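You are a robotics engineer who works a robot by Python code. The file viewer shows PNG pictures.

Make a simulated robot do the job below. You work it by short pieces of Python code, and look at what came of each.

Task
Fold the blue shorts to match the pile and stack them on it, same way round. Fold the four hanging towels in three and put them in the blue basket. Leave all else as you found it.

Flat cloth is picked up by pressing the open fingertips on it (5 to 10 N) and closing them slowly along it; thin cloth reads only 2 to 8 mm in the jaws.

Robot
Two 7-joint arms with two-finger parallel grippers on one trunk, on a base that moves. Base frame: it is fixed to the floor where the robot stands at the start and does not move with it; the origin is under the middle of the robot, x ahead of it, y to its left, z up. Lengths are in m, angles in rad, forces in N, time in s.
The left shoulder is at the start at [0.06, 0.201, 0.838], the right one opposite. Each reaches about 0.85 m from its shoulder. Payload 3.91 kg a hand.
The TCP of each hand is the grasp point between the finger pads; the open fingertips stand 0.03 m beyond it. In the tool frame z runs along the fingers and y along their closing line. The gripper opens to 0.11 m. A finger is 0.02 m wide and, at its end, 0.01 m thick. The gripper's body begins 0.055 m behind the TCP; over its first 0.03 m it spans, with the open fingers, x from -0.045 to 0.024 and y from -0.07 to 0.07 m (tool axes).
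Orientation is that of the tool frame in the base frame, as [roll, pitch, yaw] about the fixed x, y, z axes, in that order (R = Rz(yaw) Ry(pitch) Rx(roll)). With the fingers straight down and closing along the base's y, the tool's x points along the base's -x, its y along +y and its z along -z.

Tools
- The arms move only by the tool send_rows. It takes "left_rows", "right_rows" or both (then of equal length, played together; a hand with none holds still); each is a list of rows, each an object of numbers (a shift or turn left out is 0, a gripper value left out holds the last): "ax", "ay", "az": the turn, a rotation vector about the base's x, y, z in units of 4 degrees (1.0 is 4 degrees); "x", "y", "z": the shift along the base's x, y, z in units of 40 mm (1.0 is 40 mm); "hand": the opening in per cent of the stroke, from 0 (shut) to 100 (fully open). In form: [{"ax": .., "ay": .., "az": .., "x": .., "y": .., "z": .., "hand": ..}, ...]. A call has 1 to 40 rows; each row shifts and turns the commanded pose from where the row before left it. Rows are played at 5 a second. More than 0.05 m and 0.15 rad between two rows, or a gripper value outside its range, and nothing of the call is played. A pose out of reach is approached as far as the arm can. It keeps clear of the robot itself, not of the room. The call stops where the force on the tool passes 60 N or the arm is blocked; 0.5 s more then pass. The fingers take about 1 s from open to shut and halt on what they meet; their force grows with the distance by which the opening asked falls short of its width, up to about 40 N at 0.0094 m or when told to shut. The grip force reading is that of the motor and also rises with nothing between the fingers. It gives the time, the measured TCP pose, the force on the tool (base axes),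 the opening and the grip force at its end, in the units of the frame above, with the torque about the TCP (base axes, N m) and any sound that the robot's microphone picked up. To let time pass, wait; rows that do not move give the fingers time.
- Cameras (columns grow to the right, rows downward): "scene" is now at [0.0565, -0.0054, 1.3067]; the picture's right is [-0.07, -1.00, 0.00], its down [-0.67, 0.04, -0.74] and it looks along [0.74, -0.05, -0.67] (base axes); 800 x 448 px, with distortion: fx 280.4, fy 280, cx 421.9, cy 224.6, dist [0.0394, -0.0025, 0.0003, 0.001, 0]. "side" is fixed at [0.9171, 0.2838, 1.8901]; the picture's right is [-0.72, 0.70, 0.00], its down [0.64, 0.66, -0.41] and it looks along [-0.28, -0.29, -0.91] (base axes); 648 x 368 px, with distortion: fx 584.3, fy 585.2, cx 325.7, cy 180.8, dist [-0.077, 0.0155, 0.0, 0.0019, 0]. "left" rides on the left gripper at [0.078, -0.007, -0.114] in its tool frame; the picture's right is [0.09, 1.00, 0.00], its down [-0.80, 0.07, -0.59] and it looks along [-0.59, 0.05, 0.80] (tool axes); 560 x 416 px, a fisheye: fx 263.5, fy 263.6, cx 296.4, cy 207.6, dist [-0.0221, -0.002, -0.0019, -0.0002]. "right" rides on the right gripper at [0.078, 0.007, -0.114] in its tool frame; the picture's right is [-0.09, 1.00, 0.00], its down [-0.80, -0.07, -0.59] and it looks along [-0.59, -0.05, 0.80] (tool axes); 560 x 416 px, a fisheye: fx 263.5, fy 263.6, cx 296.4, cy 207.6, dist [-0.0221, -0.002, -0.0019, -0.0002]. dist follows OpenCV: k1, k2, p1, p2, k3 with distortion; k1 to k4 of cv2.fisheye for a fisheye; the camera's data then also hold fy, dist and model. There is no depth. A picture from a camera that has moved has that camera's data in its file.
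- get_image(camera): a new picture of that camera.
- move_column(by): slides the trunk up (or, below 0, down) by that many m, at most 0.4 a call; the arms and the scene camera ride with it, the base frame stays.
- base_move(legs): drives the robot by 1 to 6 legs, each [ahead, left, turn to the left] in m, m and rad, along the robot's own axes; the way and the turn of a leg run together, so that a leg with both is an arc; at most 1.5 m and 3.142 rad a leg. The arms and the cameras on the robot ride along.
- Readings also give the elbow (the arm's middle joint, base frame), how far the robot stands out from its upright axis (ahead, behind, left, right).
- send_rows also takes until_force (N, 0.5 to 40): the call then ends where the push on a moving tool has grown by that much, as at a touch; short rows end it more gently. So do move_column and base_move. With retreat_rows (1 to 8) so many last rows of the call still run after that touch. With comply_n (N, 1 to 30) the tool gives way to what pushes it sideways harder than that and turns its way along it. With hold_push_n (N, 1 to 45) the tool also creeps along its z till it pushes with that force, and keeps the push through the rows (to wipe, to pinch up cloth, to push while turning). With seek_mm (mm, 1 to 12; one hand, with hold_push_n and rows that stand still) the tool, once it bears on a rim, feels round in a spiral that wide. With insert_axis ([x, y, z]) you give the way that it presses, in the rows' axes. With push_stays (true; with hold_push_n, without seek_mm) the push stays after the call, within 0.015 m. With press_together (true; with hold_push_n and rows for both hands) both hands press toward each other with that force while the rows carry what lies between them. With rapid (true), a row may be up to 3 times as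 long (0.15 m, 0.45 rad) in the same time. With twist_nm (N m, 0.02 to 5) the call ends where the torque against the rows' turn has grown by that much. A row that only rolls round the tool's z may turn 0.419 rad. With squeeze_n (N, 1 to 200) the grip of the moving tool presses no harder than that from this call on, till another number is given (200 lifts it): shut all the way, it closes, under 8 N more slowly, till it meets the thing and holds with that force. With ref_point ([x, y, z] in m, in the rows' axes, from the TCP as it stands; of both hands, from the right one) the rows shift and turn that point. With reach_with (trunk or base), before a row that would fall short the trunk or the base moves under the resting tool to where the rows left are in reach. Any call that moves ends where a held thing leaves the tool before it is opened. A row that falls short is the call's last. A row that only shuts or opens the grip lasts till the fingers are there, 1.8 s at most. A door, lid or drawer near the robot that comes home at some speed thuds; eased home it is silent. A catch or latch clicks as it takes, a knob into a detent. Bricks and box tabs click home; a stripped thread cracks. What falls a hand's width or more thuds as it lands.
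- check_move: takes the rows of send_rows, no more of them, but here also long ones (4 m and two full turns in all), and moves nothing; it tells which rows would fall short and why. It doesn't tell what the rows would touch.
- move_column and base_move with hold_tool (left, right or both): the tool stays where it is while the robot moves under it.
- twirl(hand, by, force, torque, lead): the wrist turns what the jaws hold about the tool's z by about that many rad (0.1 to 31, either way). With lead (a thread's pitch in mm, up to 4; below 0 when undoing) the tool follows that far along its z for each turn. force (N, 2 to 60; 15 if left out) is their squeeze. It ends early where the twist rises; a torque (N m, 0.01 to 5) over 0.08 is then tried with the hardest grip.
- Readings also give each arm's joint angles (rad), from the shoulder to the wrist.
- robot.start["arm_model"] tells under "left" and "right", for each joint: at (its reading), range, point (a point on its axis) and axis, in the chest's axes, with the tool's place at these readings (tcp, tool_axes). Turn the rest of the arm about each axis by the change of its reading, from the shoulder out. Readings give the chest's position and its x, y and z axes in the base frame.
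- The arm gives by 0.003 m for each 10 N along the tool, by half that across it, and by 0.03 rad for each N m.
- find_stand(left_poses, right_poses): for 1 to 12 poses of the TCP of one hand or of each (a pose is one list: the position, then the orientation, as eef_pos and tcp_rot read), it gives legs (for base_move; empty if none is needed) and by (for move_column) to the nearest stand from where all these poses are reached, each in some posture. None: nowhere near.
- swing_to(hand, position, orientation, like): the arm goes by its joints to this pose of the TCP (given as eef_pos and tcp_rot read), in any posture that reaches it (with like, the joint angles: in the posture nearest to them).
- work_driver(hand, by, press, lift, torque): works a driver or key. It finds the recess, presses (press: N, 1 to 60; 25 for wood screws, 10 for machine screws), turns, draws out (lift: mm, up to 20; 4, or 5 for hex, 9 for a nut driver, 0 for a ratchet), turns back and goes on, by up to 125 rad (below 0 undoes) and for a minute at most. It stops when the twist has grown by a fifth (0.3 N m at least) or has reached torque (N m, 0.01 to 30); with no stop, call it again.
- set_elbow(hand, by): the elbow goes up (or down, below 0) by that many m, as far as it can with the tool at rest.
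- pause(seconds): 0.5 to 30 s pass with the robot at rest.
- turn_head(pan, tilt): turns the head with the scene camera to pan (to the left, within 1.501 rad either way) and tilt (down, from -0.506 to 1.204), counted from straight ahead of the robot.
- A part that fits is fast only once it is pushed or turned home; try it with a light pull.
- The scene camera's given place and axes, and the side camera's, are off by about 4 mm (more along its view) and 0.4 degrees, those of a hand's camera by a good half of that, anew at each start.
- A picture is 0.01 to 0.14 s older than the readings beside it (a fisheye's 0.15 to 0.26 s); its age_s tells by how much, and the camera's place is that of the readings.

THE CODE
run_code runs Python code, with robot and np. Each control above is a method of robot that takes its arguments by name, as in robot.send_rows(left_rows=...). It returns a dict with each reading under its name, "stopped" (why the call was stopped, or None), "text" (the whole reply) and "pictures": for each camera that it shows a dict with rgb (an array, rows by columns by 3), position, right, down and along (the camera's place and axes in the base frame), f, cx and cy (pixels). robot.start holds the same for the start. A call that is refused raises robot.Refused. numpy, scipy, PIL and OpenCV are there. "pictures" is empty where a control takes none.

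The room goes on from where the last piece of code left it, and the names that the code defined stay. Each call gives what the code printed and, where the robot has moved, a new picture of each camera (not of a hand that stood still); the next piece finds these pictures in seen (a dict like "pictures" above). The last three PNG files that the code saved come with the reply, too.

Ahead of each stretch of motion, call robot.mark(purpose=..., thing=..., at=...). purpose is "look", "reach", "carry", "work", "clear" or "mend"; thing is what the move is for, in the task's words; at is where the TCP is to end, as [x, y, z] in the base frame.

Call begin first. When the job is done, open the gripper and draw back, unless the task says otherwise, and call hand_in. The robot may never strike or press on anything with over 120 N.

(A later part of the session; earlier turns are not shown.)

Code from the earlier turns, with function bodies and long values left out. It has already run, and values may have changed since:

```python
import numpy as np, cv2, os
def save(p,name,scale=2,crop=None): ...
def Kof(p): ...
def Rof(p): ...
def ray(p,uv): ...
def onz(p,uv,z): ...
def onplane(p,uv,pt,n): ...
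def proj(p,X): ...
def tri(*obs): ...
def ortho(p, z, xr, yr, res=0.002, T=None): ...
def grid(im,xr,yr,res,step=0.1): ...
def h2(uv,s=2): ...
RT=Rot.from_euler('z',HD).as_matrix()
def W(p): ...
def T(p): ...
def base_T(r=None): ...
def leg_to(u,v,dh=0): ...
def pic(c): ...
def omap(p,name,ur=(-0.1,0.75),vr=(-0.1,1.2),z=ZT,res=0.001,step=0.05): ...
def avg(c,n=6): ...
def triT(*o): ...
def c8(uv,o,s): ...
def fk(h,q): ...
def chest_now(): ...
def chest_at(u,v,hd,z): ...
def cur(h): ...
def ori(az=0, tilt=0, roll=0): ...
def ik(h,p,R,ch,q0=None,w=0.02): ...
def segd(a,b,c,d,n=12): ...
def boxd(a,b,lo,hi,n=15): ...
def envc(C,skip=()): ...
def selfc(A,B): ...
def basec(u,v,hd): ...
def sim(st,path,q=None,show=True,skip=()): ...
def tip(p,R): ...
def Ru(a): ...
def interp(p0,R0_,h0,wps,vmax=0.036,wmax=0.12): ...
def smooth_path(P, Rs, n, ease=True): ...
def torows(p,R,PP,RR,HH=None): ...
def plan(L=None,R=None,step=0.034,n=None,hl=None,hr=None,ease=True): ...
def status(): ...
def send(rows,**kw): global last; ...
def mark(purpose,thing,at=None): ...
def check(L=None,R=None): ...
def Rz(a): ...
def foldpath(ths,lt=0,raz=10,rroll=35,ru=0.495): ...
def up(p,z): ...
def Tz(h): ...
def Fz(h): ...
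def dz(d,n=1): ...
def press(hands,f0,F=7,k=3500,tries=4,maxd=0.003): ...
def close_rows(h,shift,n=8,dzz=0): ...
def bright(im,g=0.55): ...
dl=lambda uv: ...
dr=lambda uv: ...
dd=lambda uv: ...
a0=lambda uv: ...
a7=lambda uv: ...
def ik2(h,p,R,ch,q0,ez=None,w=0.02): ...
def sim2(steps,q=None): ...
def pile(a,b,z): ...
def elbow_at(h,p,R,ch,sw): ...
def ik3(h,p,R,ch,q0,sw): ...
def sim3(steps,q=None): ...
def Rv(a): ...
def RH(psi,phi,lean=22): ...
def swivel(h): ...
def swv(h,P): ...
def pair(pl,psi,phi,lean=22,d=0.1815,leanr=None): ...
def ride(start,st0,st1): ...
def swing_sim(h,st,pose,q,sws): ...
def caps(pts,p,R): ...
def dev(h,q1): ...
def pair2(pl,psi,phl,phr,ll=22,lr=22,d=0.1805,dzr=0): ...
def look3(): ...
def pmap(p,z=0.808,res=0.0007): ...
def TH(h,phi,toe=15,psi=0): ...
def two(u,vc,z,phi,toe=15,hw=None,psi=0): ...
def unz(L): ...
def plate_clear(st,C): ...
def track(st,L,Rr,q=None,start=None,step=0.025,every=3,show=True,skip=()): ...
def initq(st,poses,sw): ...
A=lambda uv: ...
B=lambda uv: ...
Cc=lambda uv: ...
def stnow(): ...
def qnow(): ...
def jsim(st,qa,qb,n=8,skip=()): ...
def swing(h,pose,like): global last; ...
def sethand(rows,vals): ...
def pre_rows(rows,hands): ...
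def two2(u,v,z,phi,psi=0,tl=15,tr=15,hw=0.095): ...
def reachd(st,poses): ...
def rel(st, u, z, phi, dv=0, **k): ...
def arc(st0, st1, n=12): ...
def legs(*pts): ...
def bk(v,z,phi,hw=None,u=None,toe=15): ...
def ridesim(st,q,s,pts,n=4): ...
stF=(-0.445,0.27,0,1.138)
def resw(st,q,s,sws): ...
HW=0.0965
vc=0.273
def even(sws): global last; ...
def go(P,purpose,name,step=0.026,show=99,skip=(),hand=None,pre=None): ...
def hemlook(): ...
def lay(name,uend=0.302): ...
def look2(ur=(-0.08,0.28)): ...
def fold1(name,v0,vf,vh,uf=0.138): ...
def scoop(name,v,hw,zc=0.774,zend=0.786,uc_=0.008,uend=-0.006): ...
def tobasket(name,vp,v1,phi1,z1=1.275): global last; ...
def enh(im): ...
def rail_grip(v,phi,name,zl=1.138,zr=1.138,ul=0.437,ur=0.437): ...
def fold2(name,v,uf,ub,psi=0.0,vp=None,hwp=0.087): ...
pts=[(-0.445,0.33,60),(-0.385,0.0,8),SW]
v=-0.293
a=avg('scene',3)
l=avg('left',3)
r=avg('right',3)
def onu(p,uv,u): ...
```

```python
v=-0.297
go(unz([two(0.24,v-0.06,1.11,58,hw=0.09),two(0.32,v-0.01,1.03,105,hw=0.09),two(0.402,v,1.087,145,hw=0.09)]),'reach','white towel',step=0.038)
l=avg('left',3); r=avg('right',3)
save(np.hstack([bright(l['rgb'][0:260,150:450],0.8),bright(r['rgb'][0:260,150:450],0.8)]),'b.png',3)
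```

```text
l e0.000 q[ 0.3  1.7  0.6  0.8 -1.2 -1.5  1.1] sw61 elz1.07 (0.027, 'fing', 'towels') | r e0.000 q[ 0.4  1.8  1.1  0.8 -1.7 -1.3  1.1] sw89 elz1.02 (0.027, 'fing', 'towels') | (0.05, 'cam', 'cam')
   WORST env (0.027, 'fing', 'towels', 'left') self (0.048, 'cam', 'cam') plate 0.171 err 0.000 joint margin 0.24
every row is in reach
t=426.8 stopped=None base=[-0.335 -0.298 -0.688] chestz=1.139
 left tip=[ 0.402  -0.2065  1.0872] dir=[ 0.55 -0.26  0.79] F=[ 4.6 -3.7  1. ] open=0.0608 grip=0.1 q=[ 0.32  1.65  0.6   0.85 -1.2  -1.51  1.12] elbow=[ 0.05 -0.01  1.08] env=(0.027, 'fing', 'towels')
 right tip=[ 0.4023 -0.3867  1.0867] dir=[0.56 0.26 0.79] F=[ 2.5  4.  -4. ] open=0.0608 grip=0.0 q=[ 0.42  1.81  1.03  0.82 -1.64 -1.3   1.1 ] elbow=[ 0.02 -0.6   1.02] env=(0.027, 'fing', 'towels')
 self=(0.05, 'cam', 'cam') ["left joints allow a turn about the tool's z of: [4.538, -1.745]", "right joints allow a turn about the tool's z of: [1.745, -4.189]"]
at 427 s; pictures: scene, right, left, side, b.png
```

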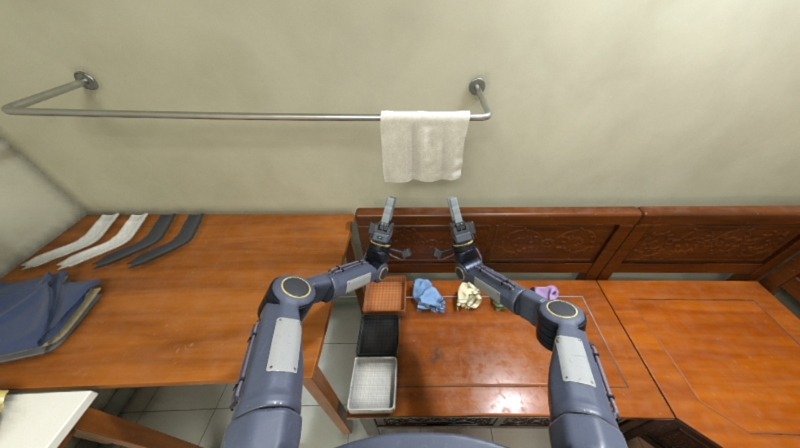

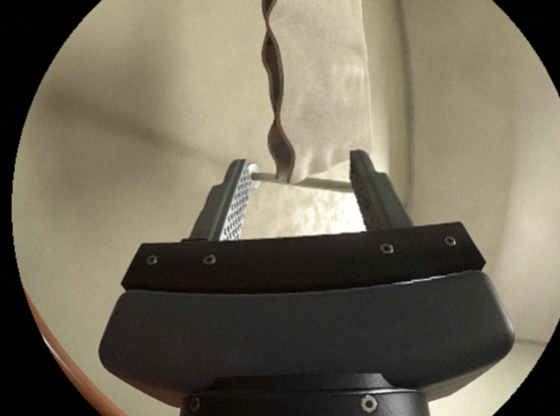

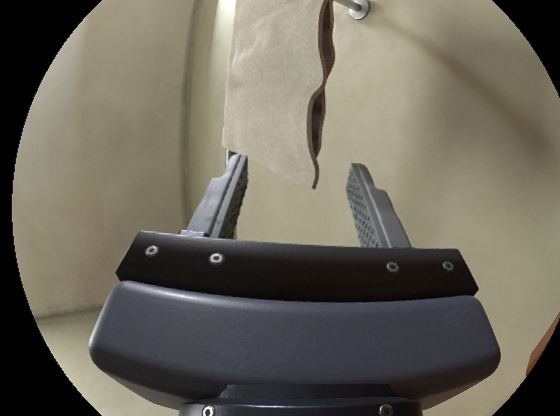

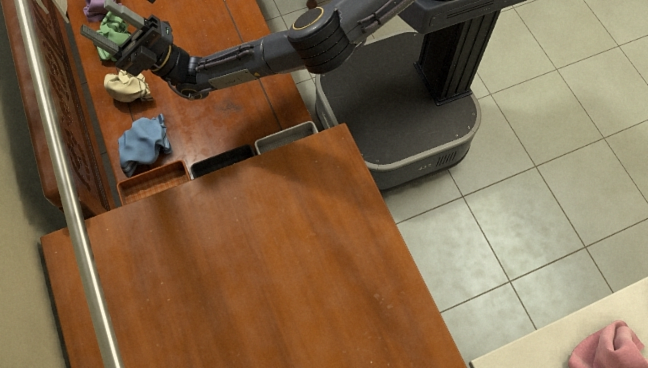

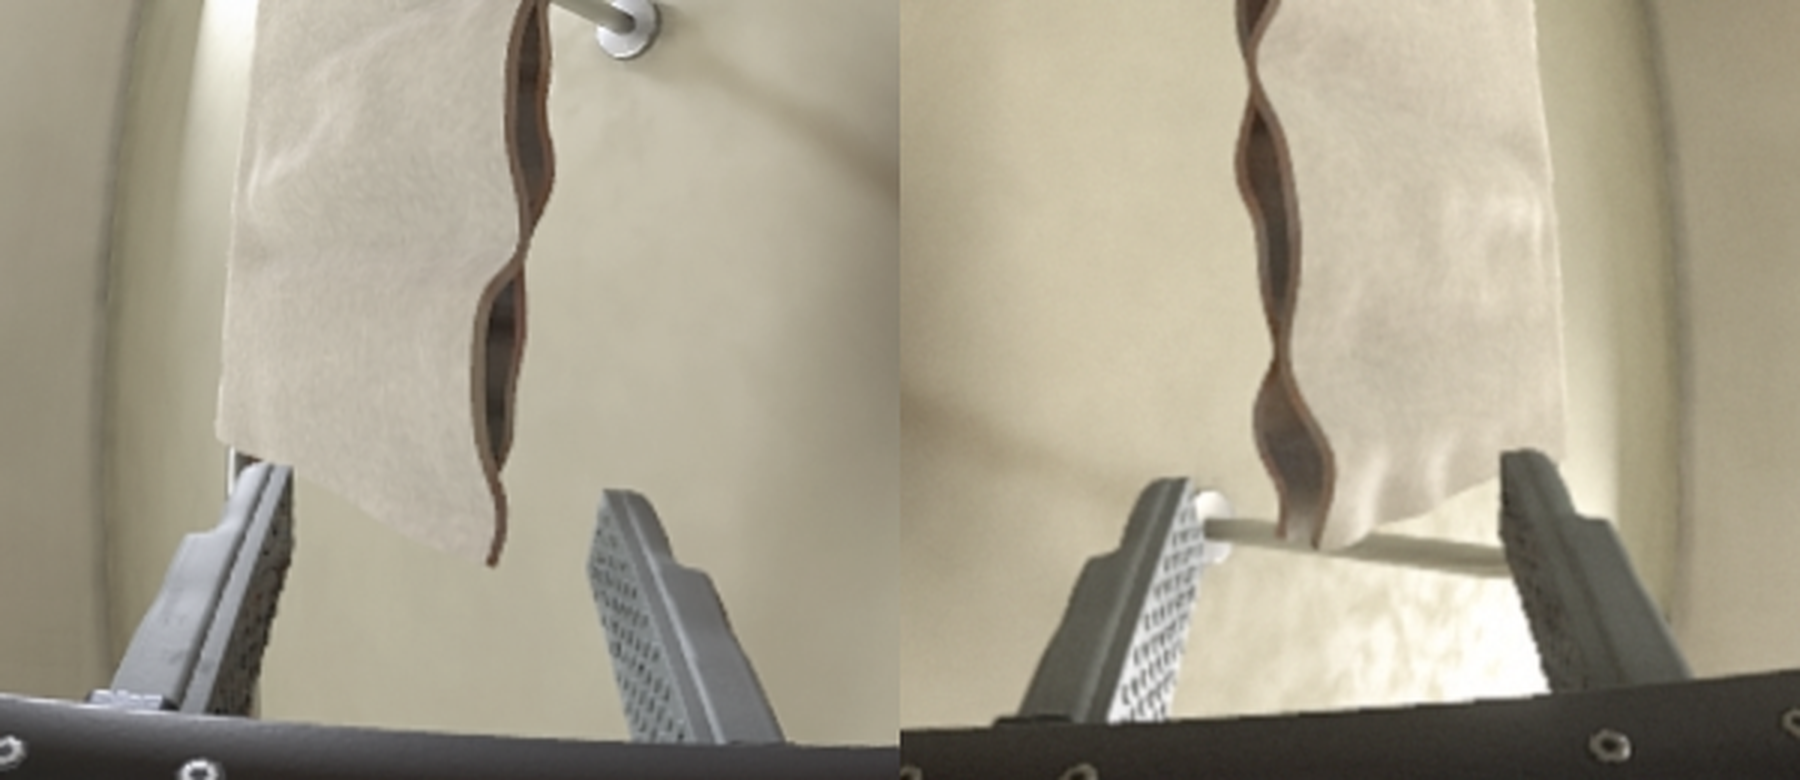

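```python
a=avg('scene',4)
save(a,'c.png',10,crop=(375,160,475,200))
Lp=lambda P:np.array(P)/3+[150,0]-1/3; Rp=lambda P:(np.array(P)-[900,0])/3+[150,0]-1/3
LF=Lp([(492,565),(500,530),(500,500),(490,470),(478,430),(476,380),(480,320),(495,282),(520,255),(523,225),(514,180),(509,120),(510,60),(520,10)])
LB=Lp([(497,472),(512,440),(516,380),(522,320),(523,270),(530,240),(548,195),(550,160),(545,120),(547,60),(545,10)])
RF=Rp([(1317,547),(1322,520),(1331,480),(1326,440),(1305,405),(1288,375),(1285,340),(1296,280),(1297,220),(1290,160),(1272,115),(1255,85),(1256,45),(1275,10)])
RB=Rp([(1281,540),(1282,505),(1272,470),(1258,435),(1258,400),(1273,372),(1274,340),(1262,280),(1255,220),(1240,175),(1240,130),(1252,90),(1246,50),(1238,15)])
# silhouette of the front hem in the head camera
g=a['rgb'].astype(float); S=[]
for x in range(386,461,2):
    col=g[170:190,x]; f=col.sum(1); k=np.argmin(np.diff(f)); dd=-np.diff(f)[max(k-1,0):k+2]; S.append((x,170+0.5+(np.arange(max(k-1,0),max(k-1,0)+len(dd))*dd).sum()/dd.sum()))
S=np.array(S); print(np.round(S[::3],1).tolist())
H=onu(a,S,0.44); H[:,1]+=0.007; oa=T(np.array(a['position']))
def hem3(p,uv):
    out=[]; o=T(np.array(p['position']))
    for d in ray(p,uv)@RT:
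        t=np.linspace(0.1,0.3,2001); X=o+t[:,None]*d; Y=oa+(X-oa)*((0.44-oa[0])/(X[:,0]-oa[0]))[:,None]
        e=Y[:,2]-np.interp(-Y[:,1],-H[:,1],H[:,2]); out.append(X[np.argmin(abs(e))])
    return np.round(out,4)
print(hem3(l,LF)); print(hem3(r,RF))
print('cams',T(np.array(l['position'])),T(np.array(r['position'])))
def onv(p,uv,v_):
    d=ray(p,uv)@RT; o=T(np.array(p['position'])); return o+d*((v_-o[1])/d[:,1])[:,None]
print('right corners',onv(r,[RF[0],RB[0]],-0.413),'left corner',onv(l,[LF[0]],-0.184))
for z in (1.125,1.14,1.155): print(z,np.round(T(onz(l,LB[:4],z)),3).tolist(),np.round(T(onz(r,RB[:6],z)),3).tolist())
```

```text
[[386.0, 181.6], [392.0, 181.8], [398.0, 182.2], [404.0, 181.9], [410.0, 180.2], [416.0, 179.2], [422.0, 180.9], [428.0, 181.4], [434.0, 180.8], [440.0, 179.1], [446.0, 179.3], [452.0, 179.7], [458.0, 175.4]]
[[ 0.443  -0.1816  1.115 ]
 [ 0.4442 -0.1915  1.1148]
 [ 0.4432 -0.1999  1.115 ]
 [ 0.4394 -0.208   1.116 ]
 [ 0.4354 -0.2184  1.1178]
 [ 0.434  -0.2315  1.1189]
 [ 0.4344 -0.2472  1.1201]
 [ 0.4388 -0.2578  1.1209]
 [ 0.4464 -0.2663  1.1208]
 [ 0.4469 -0.2748  1.1214]
 [ 0.4422 -0.2867  1.1212]
 [ 0.4372 -0.3027  1.1196]
 [ 0.4358 -0.3204  1.1198]
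 [ 0.4388 -0.3379  1.1211]]
[[ 0.4494 -0.4119  1.1344]
 [ 0.4411 -0.4013  1.1278]
 [ 0.4352 -0.3892  1.1261]
 [ 0.4355 -0.3781  1.1258]
 [ 0.4404 -0.3683  1.1245]
 [ 0.4441 -0.3597  1.123 ]
 [ 0.4432 -0.3501  1.1223]
 [ 0.4369 -0.3344  1.1215]
 [ 0.4342 -0.3186  1.1209]
 [ 0.435  -0.3017  1.1213]
 [ 0.4403 -0.2872  1.1222]
 [ 0.4452 -0.2766  1.1221]
 [ 0.4433 -0.2645  1.1218]
 [ 0.4357 -0.2557  1.1218]]
cams [ 0.3042 -0.2437  0.9607] [ 0.3046 -0.3484  0.9604]
right corners [[ 0.4519 -0.413   1.1374]
 [ 0.4685 -0.413   1.1399]] left corner [[ 0.4376 -0.184   1.109 ]]
1.125 [[0.45, -0.205, 1.125], [0.454, -0.214, 1.125], [0.453, -0.232, 1.125], [0.453, -0.249, 1.125]] [[0.455, -0.408, 1.125], [0.453, -0.397, 1.125], [0.455, -0.387, 1.125], [0.459, -0.377, 1.125], [0.458, -0.366, 1.125], [0.451, -0.359, 1.125]]
1.14 [[0.463, -0.202, 1.14], [0.468, -0.212, 1.14], [0.467, -0.231, 1.14], [0.467, -0.249, 1.14]] [[0.469, -0.413, 1.14], [0.466, -0.401, 1.14], [0.469, -0.39, 1.14], [0.473, -0.379, 1.14], [0.472, -0.368, 1.14], [0.464, -0.36, 1.14]]
1.155 [[0.477, -0.198, 1.155], [0.482, -0.209, 1.155], [0.481, -0.229, 1.155], [0.48, -0.25, 1.155]] [[0.482, -0.418, 1.155], [0.48, -0.406, 1.155], [0.483, -0.394, 1.155], [0.487, -0.382, 1.155], [0.486, -0.37, 1.155], [0.478, -0.361, 1.155]]
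at 427 s; pictures: c.png
```

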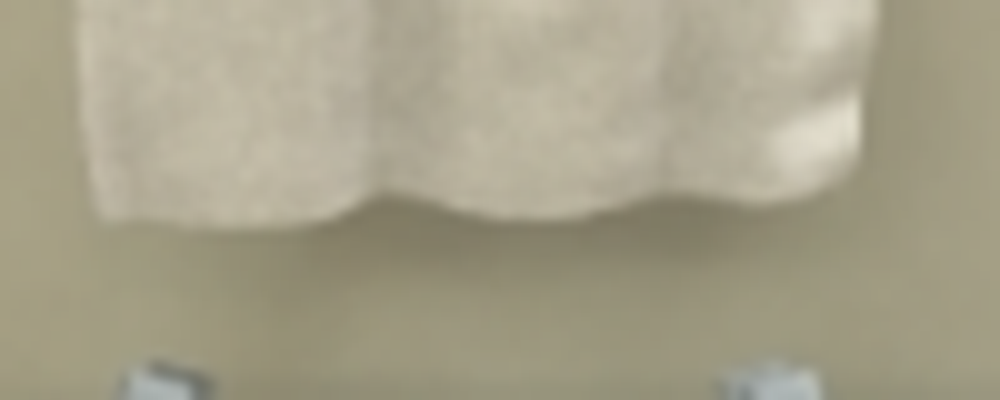

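```python
rail_grip(v,145,'white towel',zl=1.135,zr=1.144,ul=0.438,ur=0.434)
```

```text
t=435.6 stopped=None base=[-0.335 -0.298 -0.688] chestz=1.138
 left tip=[ 0.4383 -0.2076  1.1347] dir=[ 0.56 -0.26  0.79] F=[ 4.9 -3.5  1.2] open=0.0032 grip=16.1 q=[ 0.25  1.62  0.63  0.71 -1.17 -1.4   1.2 ] elbow=[ 0.06 -0.03  1.1 ] env=(-0.012, 'fing', 'towels')
 right tip=[ 0.4341 -0.3868  1.1438] dir=[0.55 0.27 0.79] F=[ 2.5  3.8 -3.5] open=0.0029 grip=40.3 q=[ 0.34  1.73  1.08  0.72 -1.62 -1.22  1.17] elbow=[ 0.04 -0.59  1.05] env=(-0.012, 'fing', 'towels')
 self=(0.05, 'cam', 'cam') ["left joints allow a turn about the tool's z of: [4.363, -1.745]", "right joints allow a turn about the tool's z of: [1.745, -4.189]"]
at 436 s; pictures: scene, right, left, side
```

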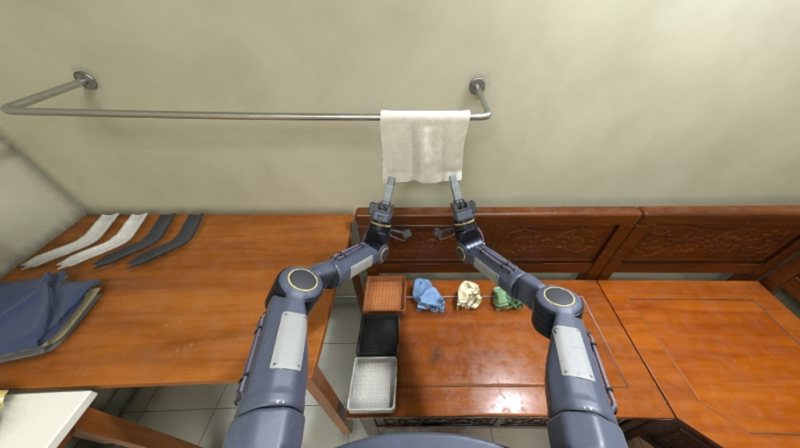

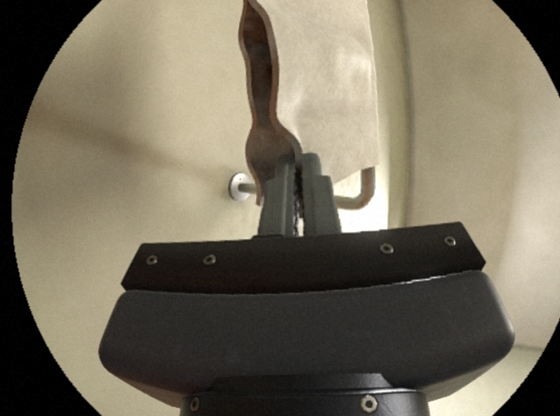

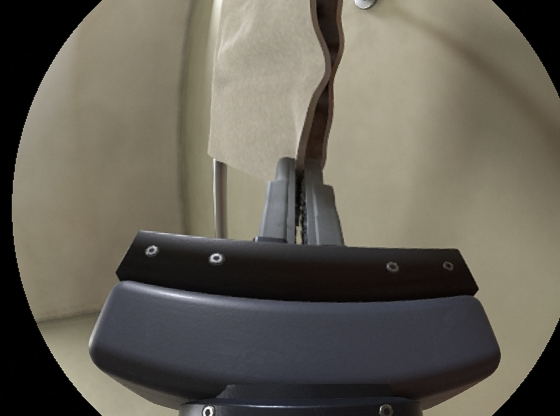

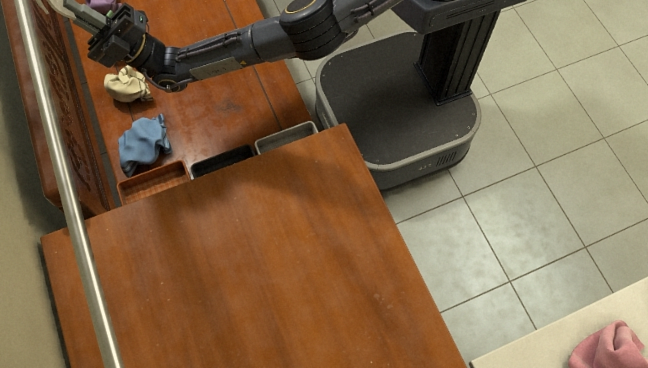

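```python
go(unz([two(0.365,v,1.16,112,hw=0.093),two(0.27,v,1.19,78)]),'work','white towel',step=0.028,skip=('towels',))
b=stnow(); mark('work','white towel',two(0.175,v,1.19,78)[0][0])
last=robot.base_move(legs=legs((b[0]-0.095,b[1]+0.005,0))); status()
```

```text
l e0.000 q[ 0.4  0.5  0.8  2.   0.4 -0.6  0.7] sw41 elz1.39 (0.407, 'fing', 'wallB') | r e0.000 q[ 0.7  0.8  1.3  2.   0.5 -0.8  0.2] sw65 elz1.31 (0.407, 'fing', 'wallB') | (0.063, 'cam', 'cam')
   WORST env (0.244, 'fing', 'wallB', 'left') self (0.051, 'cam', 'cam') plate 0.204 err 0.000 joint margin 0.36
every row is in reach
t=439.8 stopped=None base=[-0.335 -0.298 -0.688] chestz=1.139
 left tip=[ 0.2698 -0.2003  1.1909] dir=[ 0.95 -0.26 -0.2 ] F=[ 3.5 -1.  -1.9] open=0.0032 grip=16.1 q=[ 0.49  0.52  0.88  2.06  0.39 -0.68  0.61] elbow=[-0.12  0.08  1.39] env=(0.148, 'fing', 'towels')
 right tip=[ 0.2697 -0.3939  1.1903] dir=[ 0.95  0.25 -0.2 ] F=[ 0.9  3.4 -2.1] open=0.0029 grip=40.2 q=[ 0.72  0.9   1.36  2.04  0.57 -0.88  0.05] elbow=[-0.08 -0.74  1.28] env=(0.148, 'fing', 'towels')
 self=(0.062, 'cam', 'cam') ["left joints allow a turn about the tool's z of: [6.283, -4.189]", "right joints allow a turn about the tool's z of: [4.189, -6.283]"]
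t=441.3 stopped=None base=[-0.429 -0.291  0.344] chestz=1.139
 left tip=[ 0.1718 -0.1875  1.1904] dir=[ 0.95 -0.24 -0.2 ] F=[ 3.4 -1.8 -2.2] open=0.0032 grip=16.4 q=[ 0.49  0.52  0.88  2.06  0.39 -0.68  0.61] elbow=[-0.22  0.08  1.39] env=(0.246, 'fing', 'towels')
 right tip=[ 0.1742 -0.3815  1.1906] dir=[ 0.94  0.26 -0.2 ] F=[ 1.2  3.7 -2.9] open=0.0029 grip=40.4 q=[ 0.72  0.9   1.36  2.04  0.57 -0.88  0.05] elbow=[-0.17 -0.73  1.28] env=(0.243, 'fing', 'towels')
 self=(0.063, 'cam', 'cam') []
at 441 s; pictures: scene, right, left, side
```

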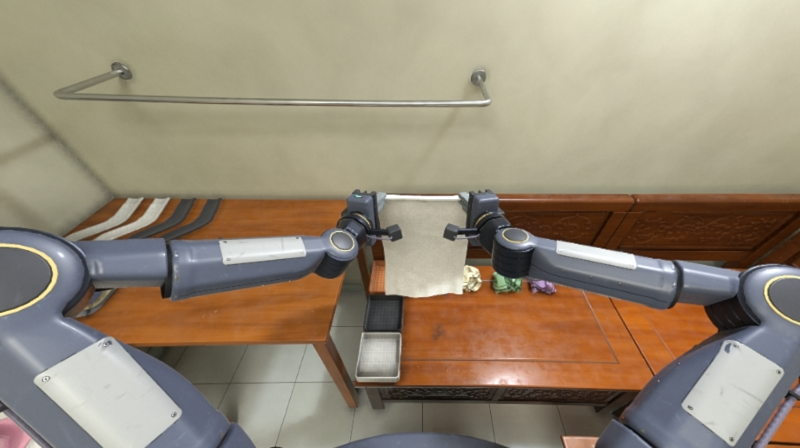

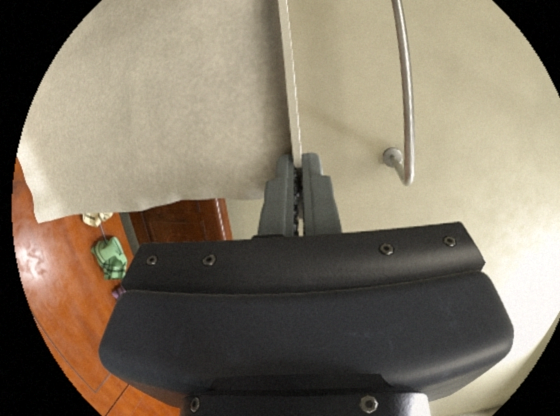

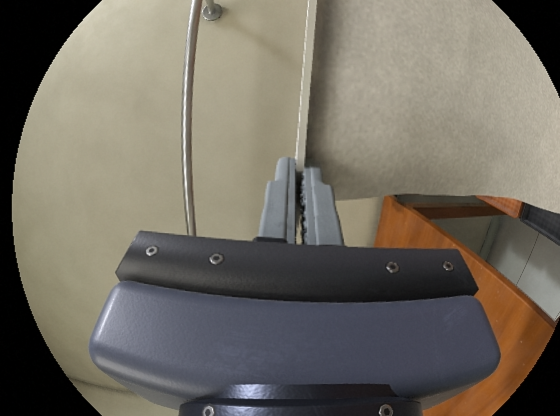

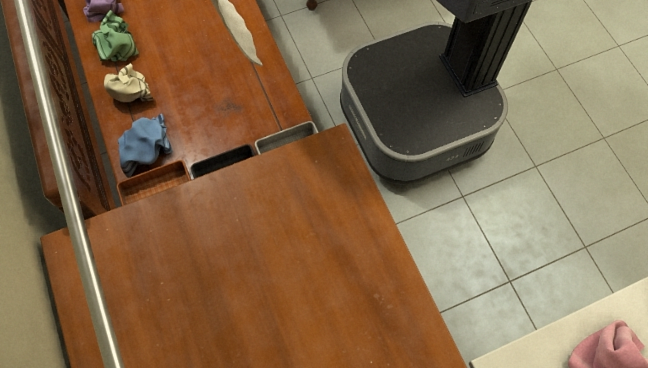

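```python
print(onu(seen['scene'],[[386,295],[424,297],[462,293]],0.18))
ridesim(stnow(),qnow(),{h:cur(h) for h in ('left','right')},[stF[:3]])
mark('carry','white towel',two(0.16,vc,1.19,78)[0][0])
last=robot.base_move(legs=legs(stF[:3])); status(); print(swivel('left'),swivel('right'),vc)
```

```text
[[ 0.18   -0.1633  0.7479]
 [ 0.18   -0.2974  0.7358]
 [ 0.18   -0.4297  0.7621]]
   ride worst (0.133, 'sh', 'whitecloths', 'left') base [0.17  0.126 0.148] tips [array([0.157, 0.37 , 1.19 ]), array([0.158, 0.176, 1.191])]
t=444.8 stopped=None base=[-0.446  0.274  0.115] chestz=1.139
 left tip=[0.1579 0.3754 1.1902] dir=[ 0.95 -0.25 -0.2 ] F=[ 3.4 -1.1 -2.3] open=0.0032 grip=15.9 q=[ 0.49  0.52  0.88  2.06  0.39 -0.68  0.61] elbow=[-0.24  0.65  1.39] env=(0.131, 'sh', 'whitecloths')
 right tip=[0.1602 0.1819 1.1902] dir=[ 0.94  0.26 -0.2 ] F=[ 0.7  3.5 -2.5] open=0.0029 grip=40.1 q=[ 0.72  0.9   1.36  2.04  0.57 -0.88  0.05] elbow=[-0.19 -0.16  1.28] env=(0.257, 'fing', 'towels')
 self=(0.062, 'cam', 'cam') []
43.7 71.9 0.273
at 445 s; pictures: scene, right, left, side
```

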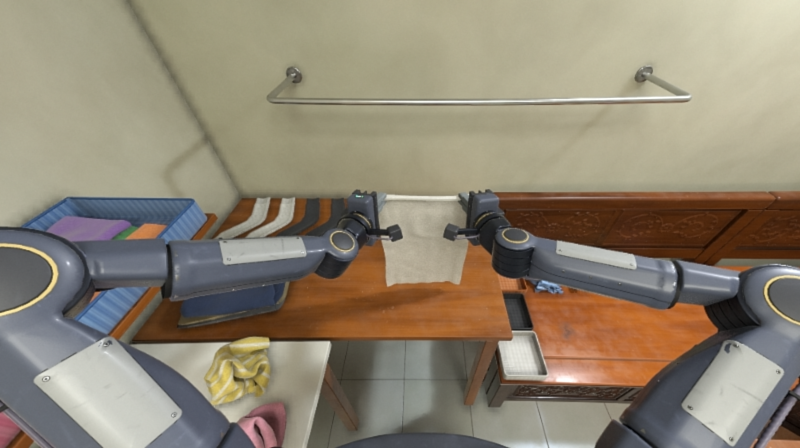

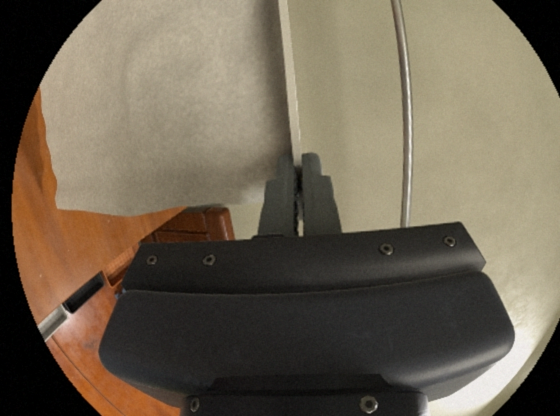

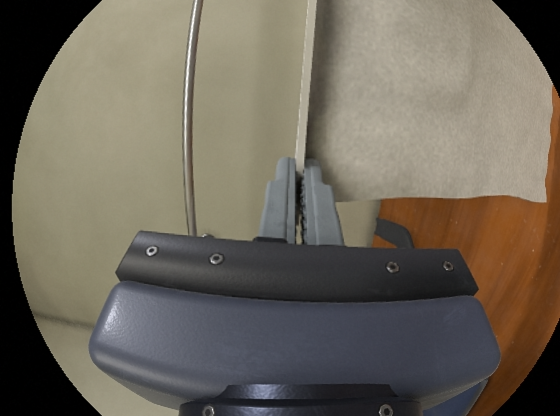

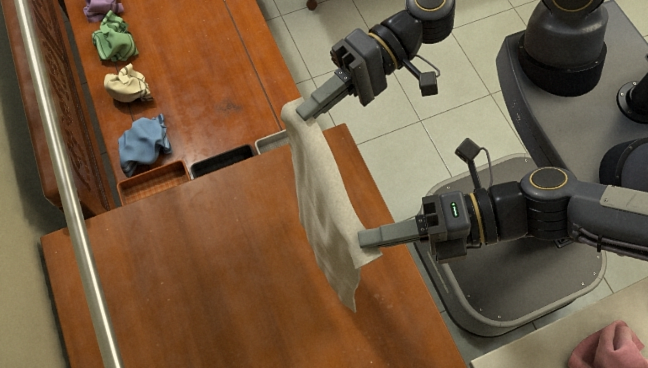

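```python
mark('carry','white towel',two(-0.015,vc,1.117,12)[0][0])
even({'left':53,'right':55})
lay('white towel',uend=0.307)
```

```text
left by -0.032 53.0 None
right by 0.069 54.2 None
l e0.000 q[ 0.6  0.5  1.3  1.9  2.4 -1.1 -0.7] sw54 elz1.38 (0.13, 'sh', 'whitecloths') | r e0.000 q[ 0.7  0.5  1.3  1.9  2.4 -1.1 -0.7] sw54 elz1.38 (0.382, 'body', 'towels') | (0.063, 'cam', 'cam')
   WORST env (0.13, 'sh', 'whitecloths', 'left') self (0.061, 'cam', 'cam') plate 0.256 err 0.000 joint margin 0.44
every row is in reach
t=451.0 stopped=None base=[-0.447  0.274  0.115] chestz=1.138
 left tip=[-0.0149  0.3694  1.1172] dir=[ 0.2  -0.27 -0.94] F=[ 0.1 -0.4 -0.2] open=0.0032 grip=15.7 q=[ 0.6   0.4   1.15  1.89  2.51 -1.02 -0.82] elbow=[-0.28  0.65  1.41] env=(0.13, 'sh', 'whitecloths')
 right tip=[-0.015   0.1759  1.1172] dir=[ 0.2   0.26 -0.94] F=[ 0.6  2.2 -0.5] open=0.0029 grip=39.7 q=[ 0.58  0.39  1.14  1.89  2.52 -1.02 -0.83] elbow=[-0.28 -0.1   1.41] env=(0.382, 'body', 'towels')
 self=(0.065, 'cam', 'cam') ["left joints allow a turn about the tool's z of: [2.618, -4.014]", "right joints allow a turn about the tool's z of: [4.014, -2.618]"]
l e0.000 q[ 0.2  1.4  0.8  0.7  2.1 -0.9 -1.2] sw64 elz1.17 (0.129, 'body', 'towels') | r e0.000 q[ 0.2  1.4  0.8  0.7  2.1 -0.8 -1.2] sw64 elz1.17 (0.129, 'body', 'towels') | (0.063, 'cam', 'cam')
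   WORST env (0.129, 'body', 'towels', 'left') self (0.063, 'cam', 'cam') plate 0.259 err 0.000 joint margin 0.41
every row is in reach
t=455.5 stopped=None base=[-0.447  0.274  0.115] chestz=1.138
 left tip=[0.3071 0.3699 0.8848] dir=[ 0.39 -0.26 -0.89] F=[ 0.4  0.5 -0.8] open=0.0032 grip=15.9 q=[ 0.22  1.4   0.79  0.78  2.04 -0.86 -1.22] elbow=[-0.06  0.56  1.17] env=(0.128, 'body', 'towels')
 right tip=[0.3072 0.177  0.8849] dir=[ 0.39  0.26 -0.89] F=[ 0.4  1.4 -1. ] open=0.0029 grip=40.2 q=[ 0.22  1.4   0.78  0.78  2.05 -0.85 -1.22] elbow=[-0.06 -0.02  1.17] env=(0.129, 'body', 'towels')
 self=(0.063, 'cam', 'cam') ["left joints allow a turn about the tool's z of: [1.745, -4.363]", "right joints allow a turn about the tool's z of: [4.363, -1.745]"]
at 456 s; pictures: scene, right, left, side, a.png
```

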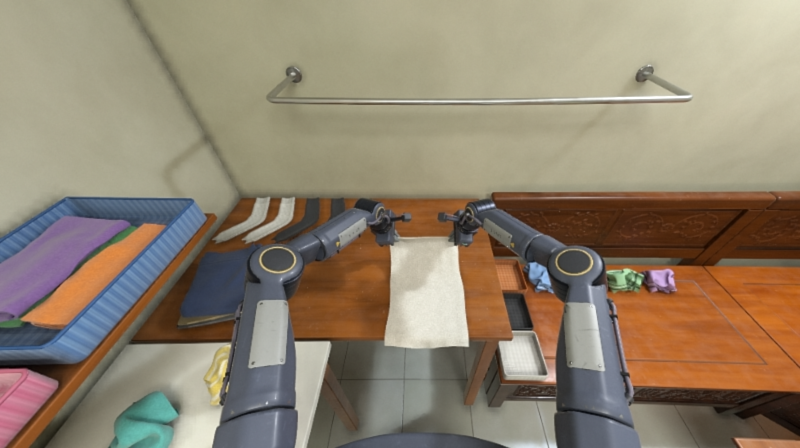

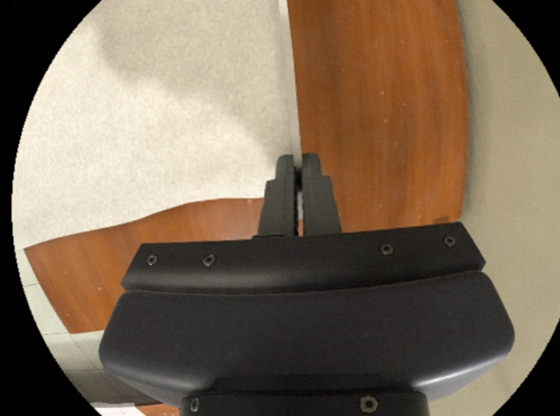

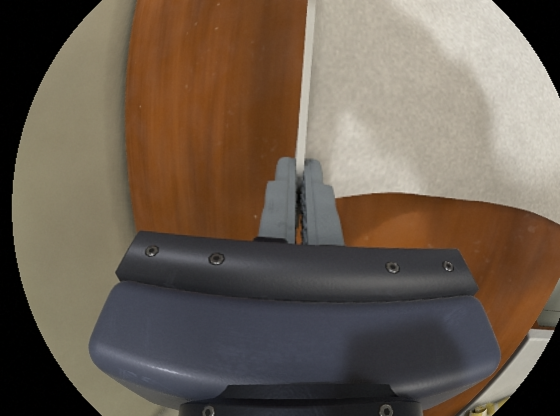

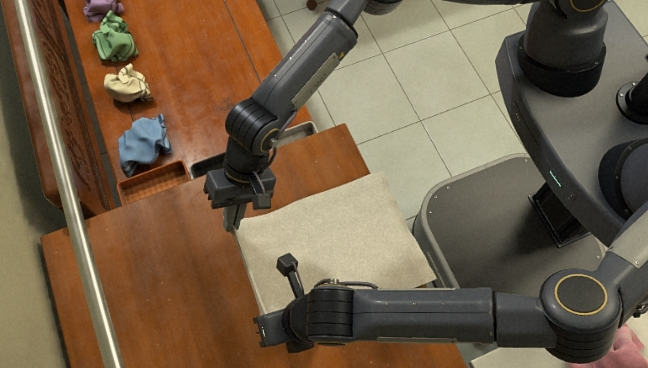

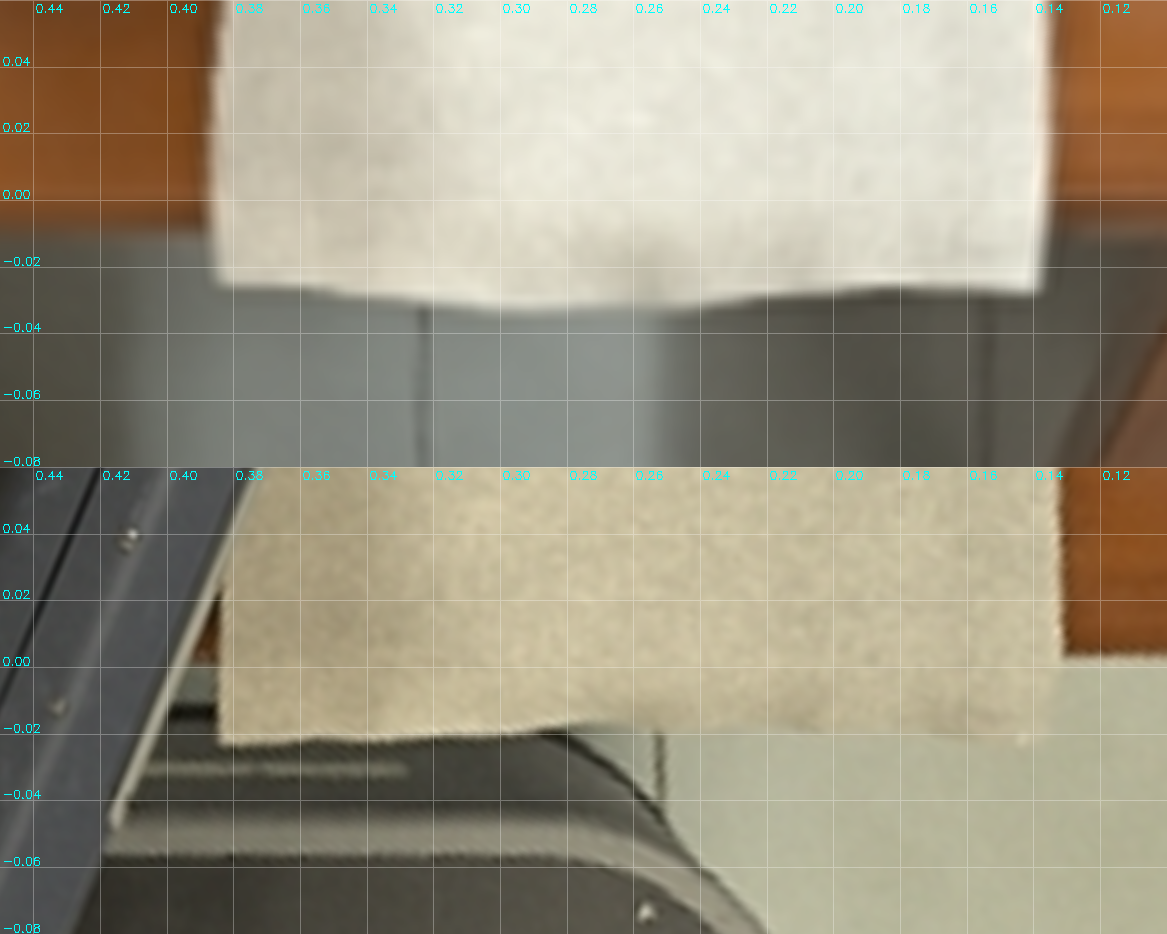

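```python
fold1('white towel',vc,0.266,0.268,uf=0.139)
look2()
```

```text
l e0.000 q[ 0.7  1.5  0.8  1.8  0.2 -0.8  0.2] sw76 elz1.09 (0.078, 'up', 'shelf') | r e0.000 q[ 0.8  1.5  0.8  1.8  0.2 -0.7  0.2] sw77 elz1.08 (0.334, 'cam', 'whitecloths') | (0.063, 'cam', 'cam')
   WORST env (0.078, 'up', 'shelf', 'left') self (0.063, 'cam', 'cam') plate 0.185 err 0.000 joint margin 0.56
every row is in reach
t=458.9 stopped=None base=[-0.447  0.274  0.115] chestz=1.138
 left tip=[0.1385 0.362  0.8028] dir=[ 0.74 -0.26 -0.62] F=[ 2.   0.4 -1.7] open=0.0032 grip=16.7 q=[ 0.61  1.42  0.67  1.82  0.16 -0.77  0.4 ] elbow=[-0.11  0.67  1.12] env=(0.092, 'up', 'bN')
 right tip=[0.1387 0.1691 0.804 ] dir=[ 0.74  0.26 -0.62] F=[ 0.1  2.  -1.8] open=0.0029 grip=40.2 q=[ 0.68  1.42  0.7   1.83  0.15 -0.74  0.34] elbow=[-0.13 -0.14  1.11] env=(0.334, 'cam', 'whitecloths')
 self=(0.062, 'cam', 'cam') ["left joints allow a turn about the tool's z of: [6.109, -3.665]", "right joints allow a turn about the tool's z of: [3.665, -6.109]"]
l e0.000 q[ 0.8  1.6  0.5  2.2 -0.3 -1.2  0.5] sw77 elz1.05 (0.065, 'up', 'shelf') | r e0.000 q[ 0.9  1.6  0.5  2.2 -0.3 -1.2  0.4] sw79 elz1.04 (0.326, 'cam', 'whitecloths') | (0.063, 'cam', 'cam')
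   WORST env (0.058, 'up', 'shelf', 'left') self (0.063, 'cam', 'cam') plate 0.018 err 0.000 joint margin 0.34
every row is in reach
t=462.6 stopped=None base=[-0.447  0.274  0.115] chestz=1.139
 left tip=[-0.0212  0.3647  0.796 ] dir=[ 0.79 -0.26 -0.55] F=[ 2.4  1.  -1.8] open=0.0551 grip=0.1 q=[ 0.82  1.58  0.47  2.25 -0.29 -1.25  0.48] elbow=[-0.15  0.71  1.05] env=(0.065, 'up', 'shelf')
 right tip=[-0.0209  0.171   0.7947] dir=[ 0.79  0.26 -0.55] F=[ 1.1  1.3 -1.6] open=0.0547 grip=0.1 q=[ 0.9   1.58  0.5   2.26 -0.32 -1.2   0.41] elbow=[-0.18 -0.18  1.04] env=(0.326, 'cam', 'whitecloths')
 self=(0.064, 'cam', 'cam') ["left joints allow a turn about the tool's z of: [5.236, -1.047]", "right joints allow a turn about the tool's z of: [0.873, -5.76]"]
at 463 s; pictures: scene, right, left, side, a.png
```

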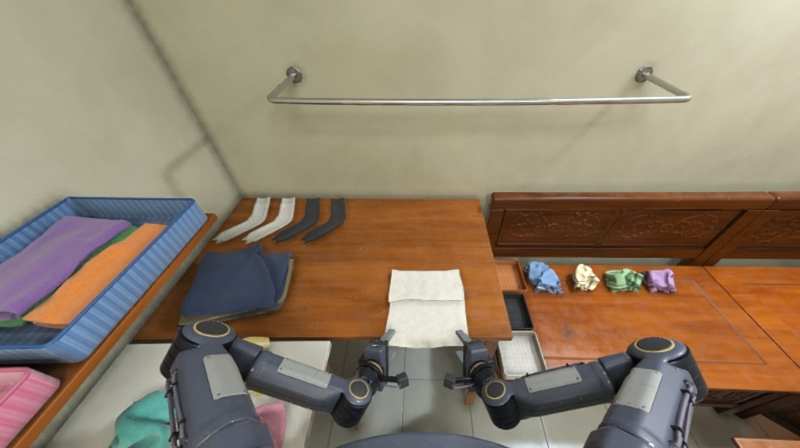

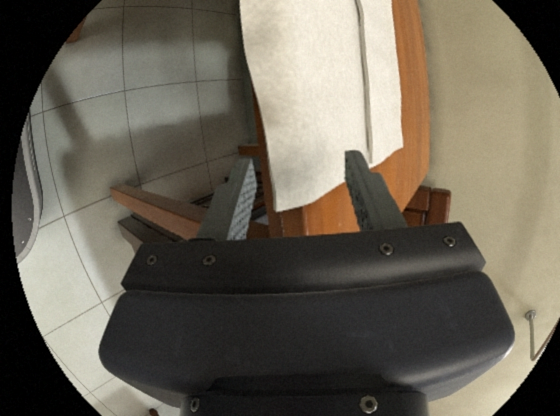

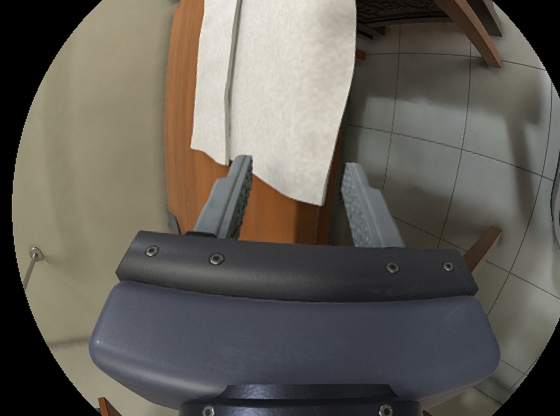

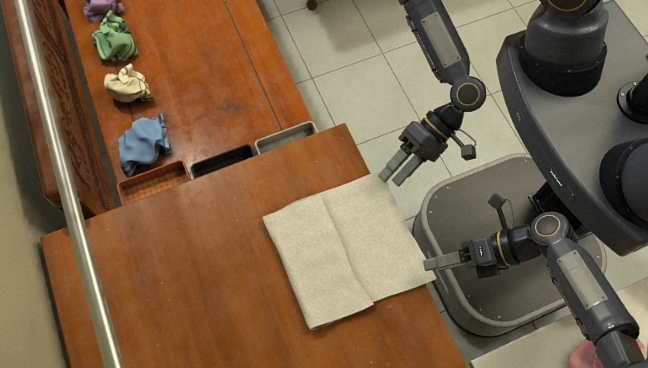

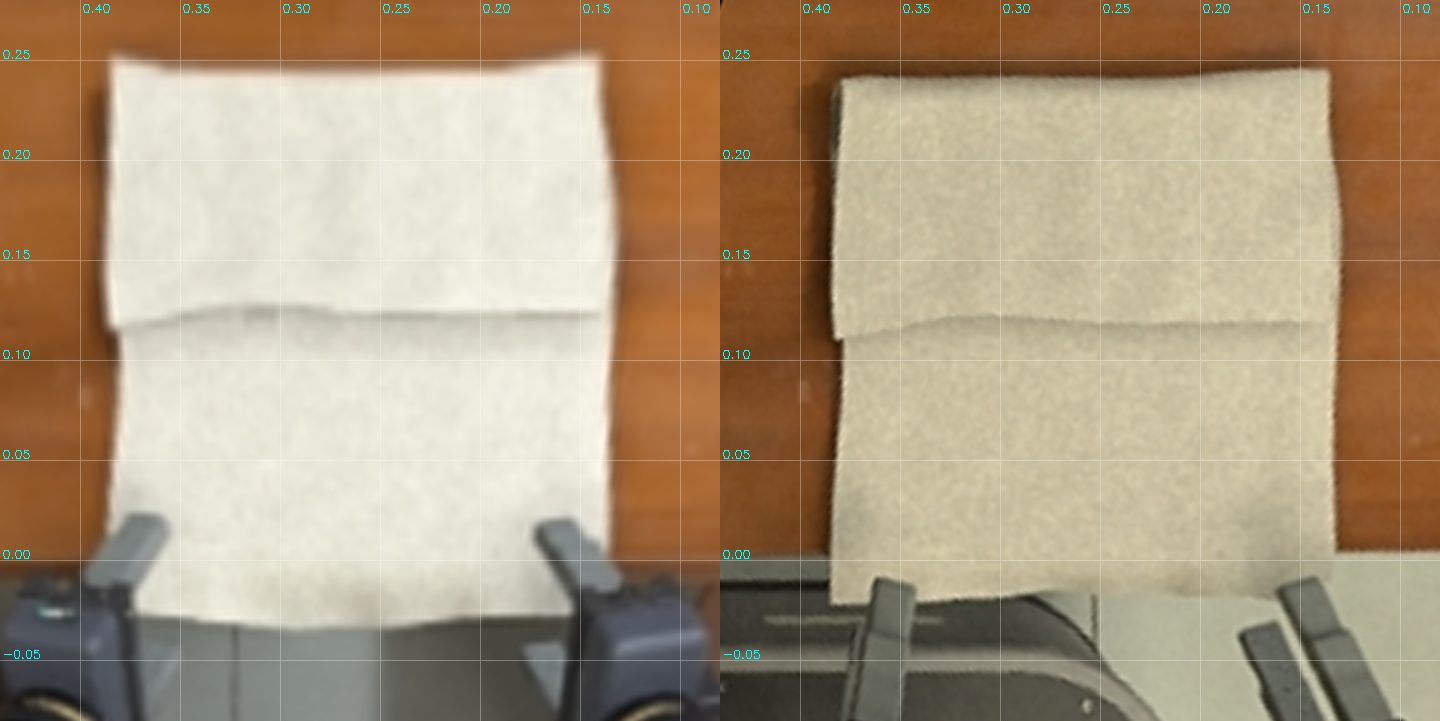

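```python
vh=0.268
scoop('white towel',vh,HW)
look2()
```

```text
t=465.5 stopped=None base=[-0.447  0.274  0.115] chestz=1.139
 left tip=[-0.0053  0.3641  0.7858] dir=[ 0.79 -0.26 -0.55] F=[3.3 1.  0.4] open=0.0032 grip=25.7 q=[ 0.8   1.58  0.48  2.19 -0.28 -1.2   0.49] elbow=[-0.15  0.7   1.05] env=(0.068, 'up', 'shelf')
 right tip=[-0.0058  0.1712  0.7865] dir=[ 0.79  0.26 -0.56] F=[ 0.9  1.3 -1.8] open=0.0032 grip=16.6 q=[ 0.88  1.58  0.51  2.2  -0.29 -1.15  0.42] elbow=[-0.17 -0.17  1.05] env=(0.325, 'cam', 'whitecloths')
 self=(0.063, 'cam', 'cam') ["left joints allow a turn about the tool's z of: [5.76, -1.396]", "right joints allow a turn about the tool's z of: [1.222, -5.76]"]
at 466 s; pictures: scene, right, left, side, a.png
```

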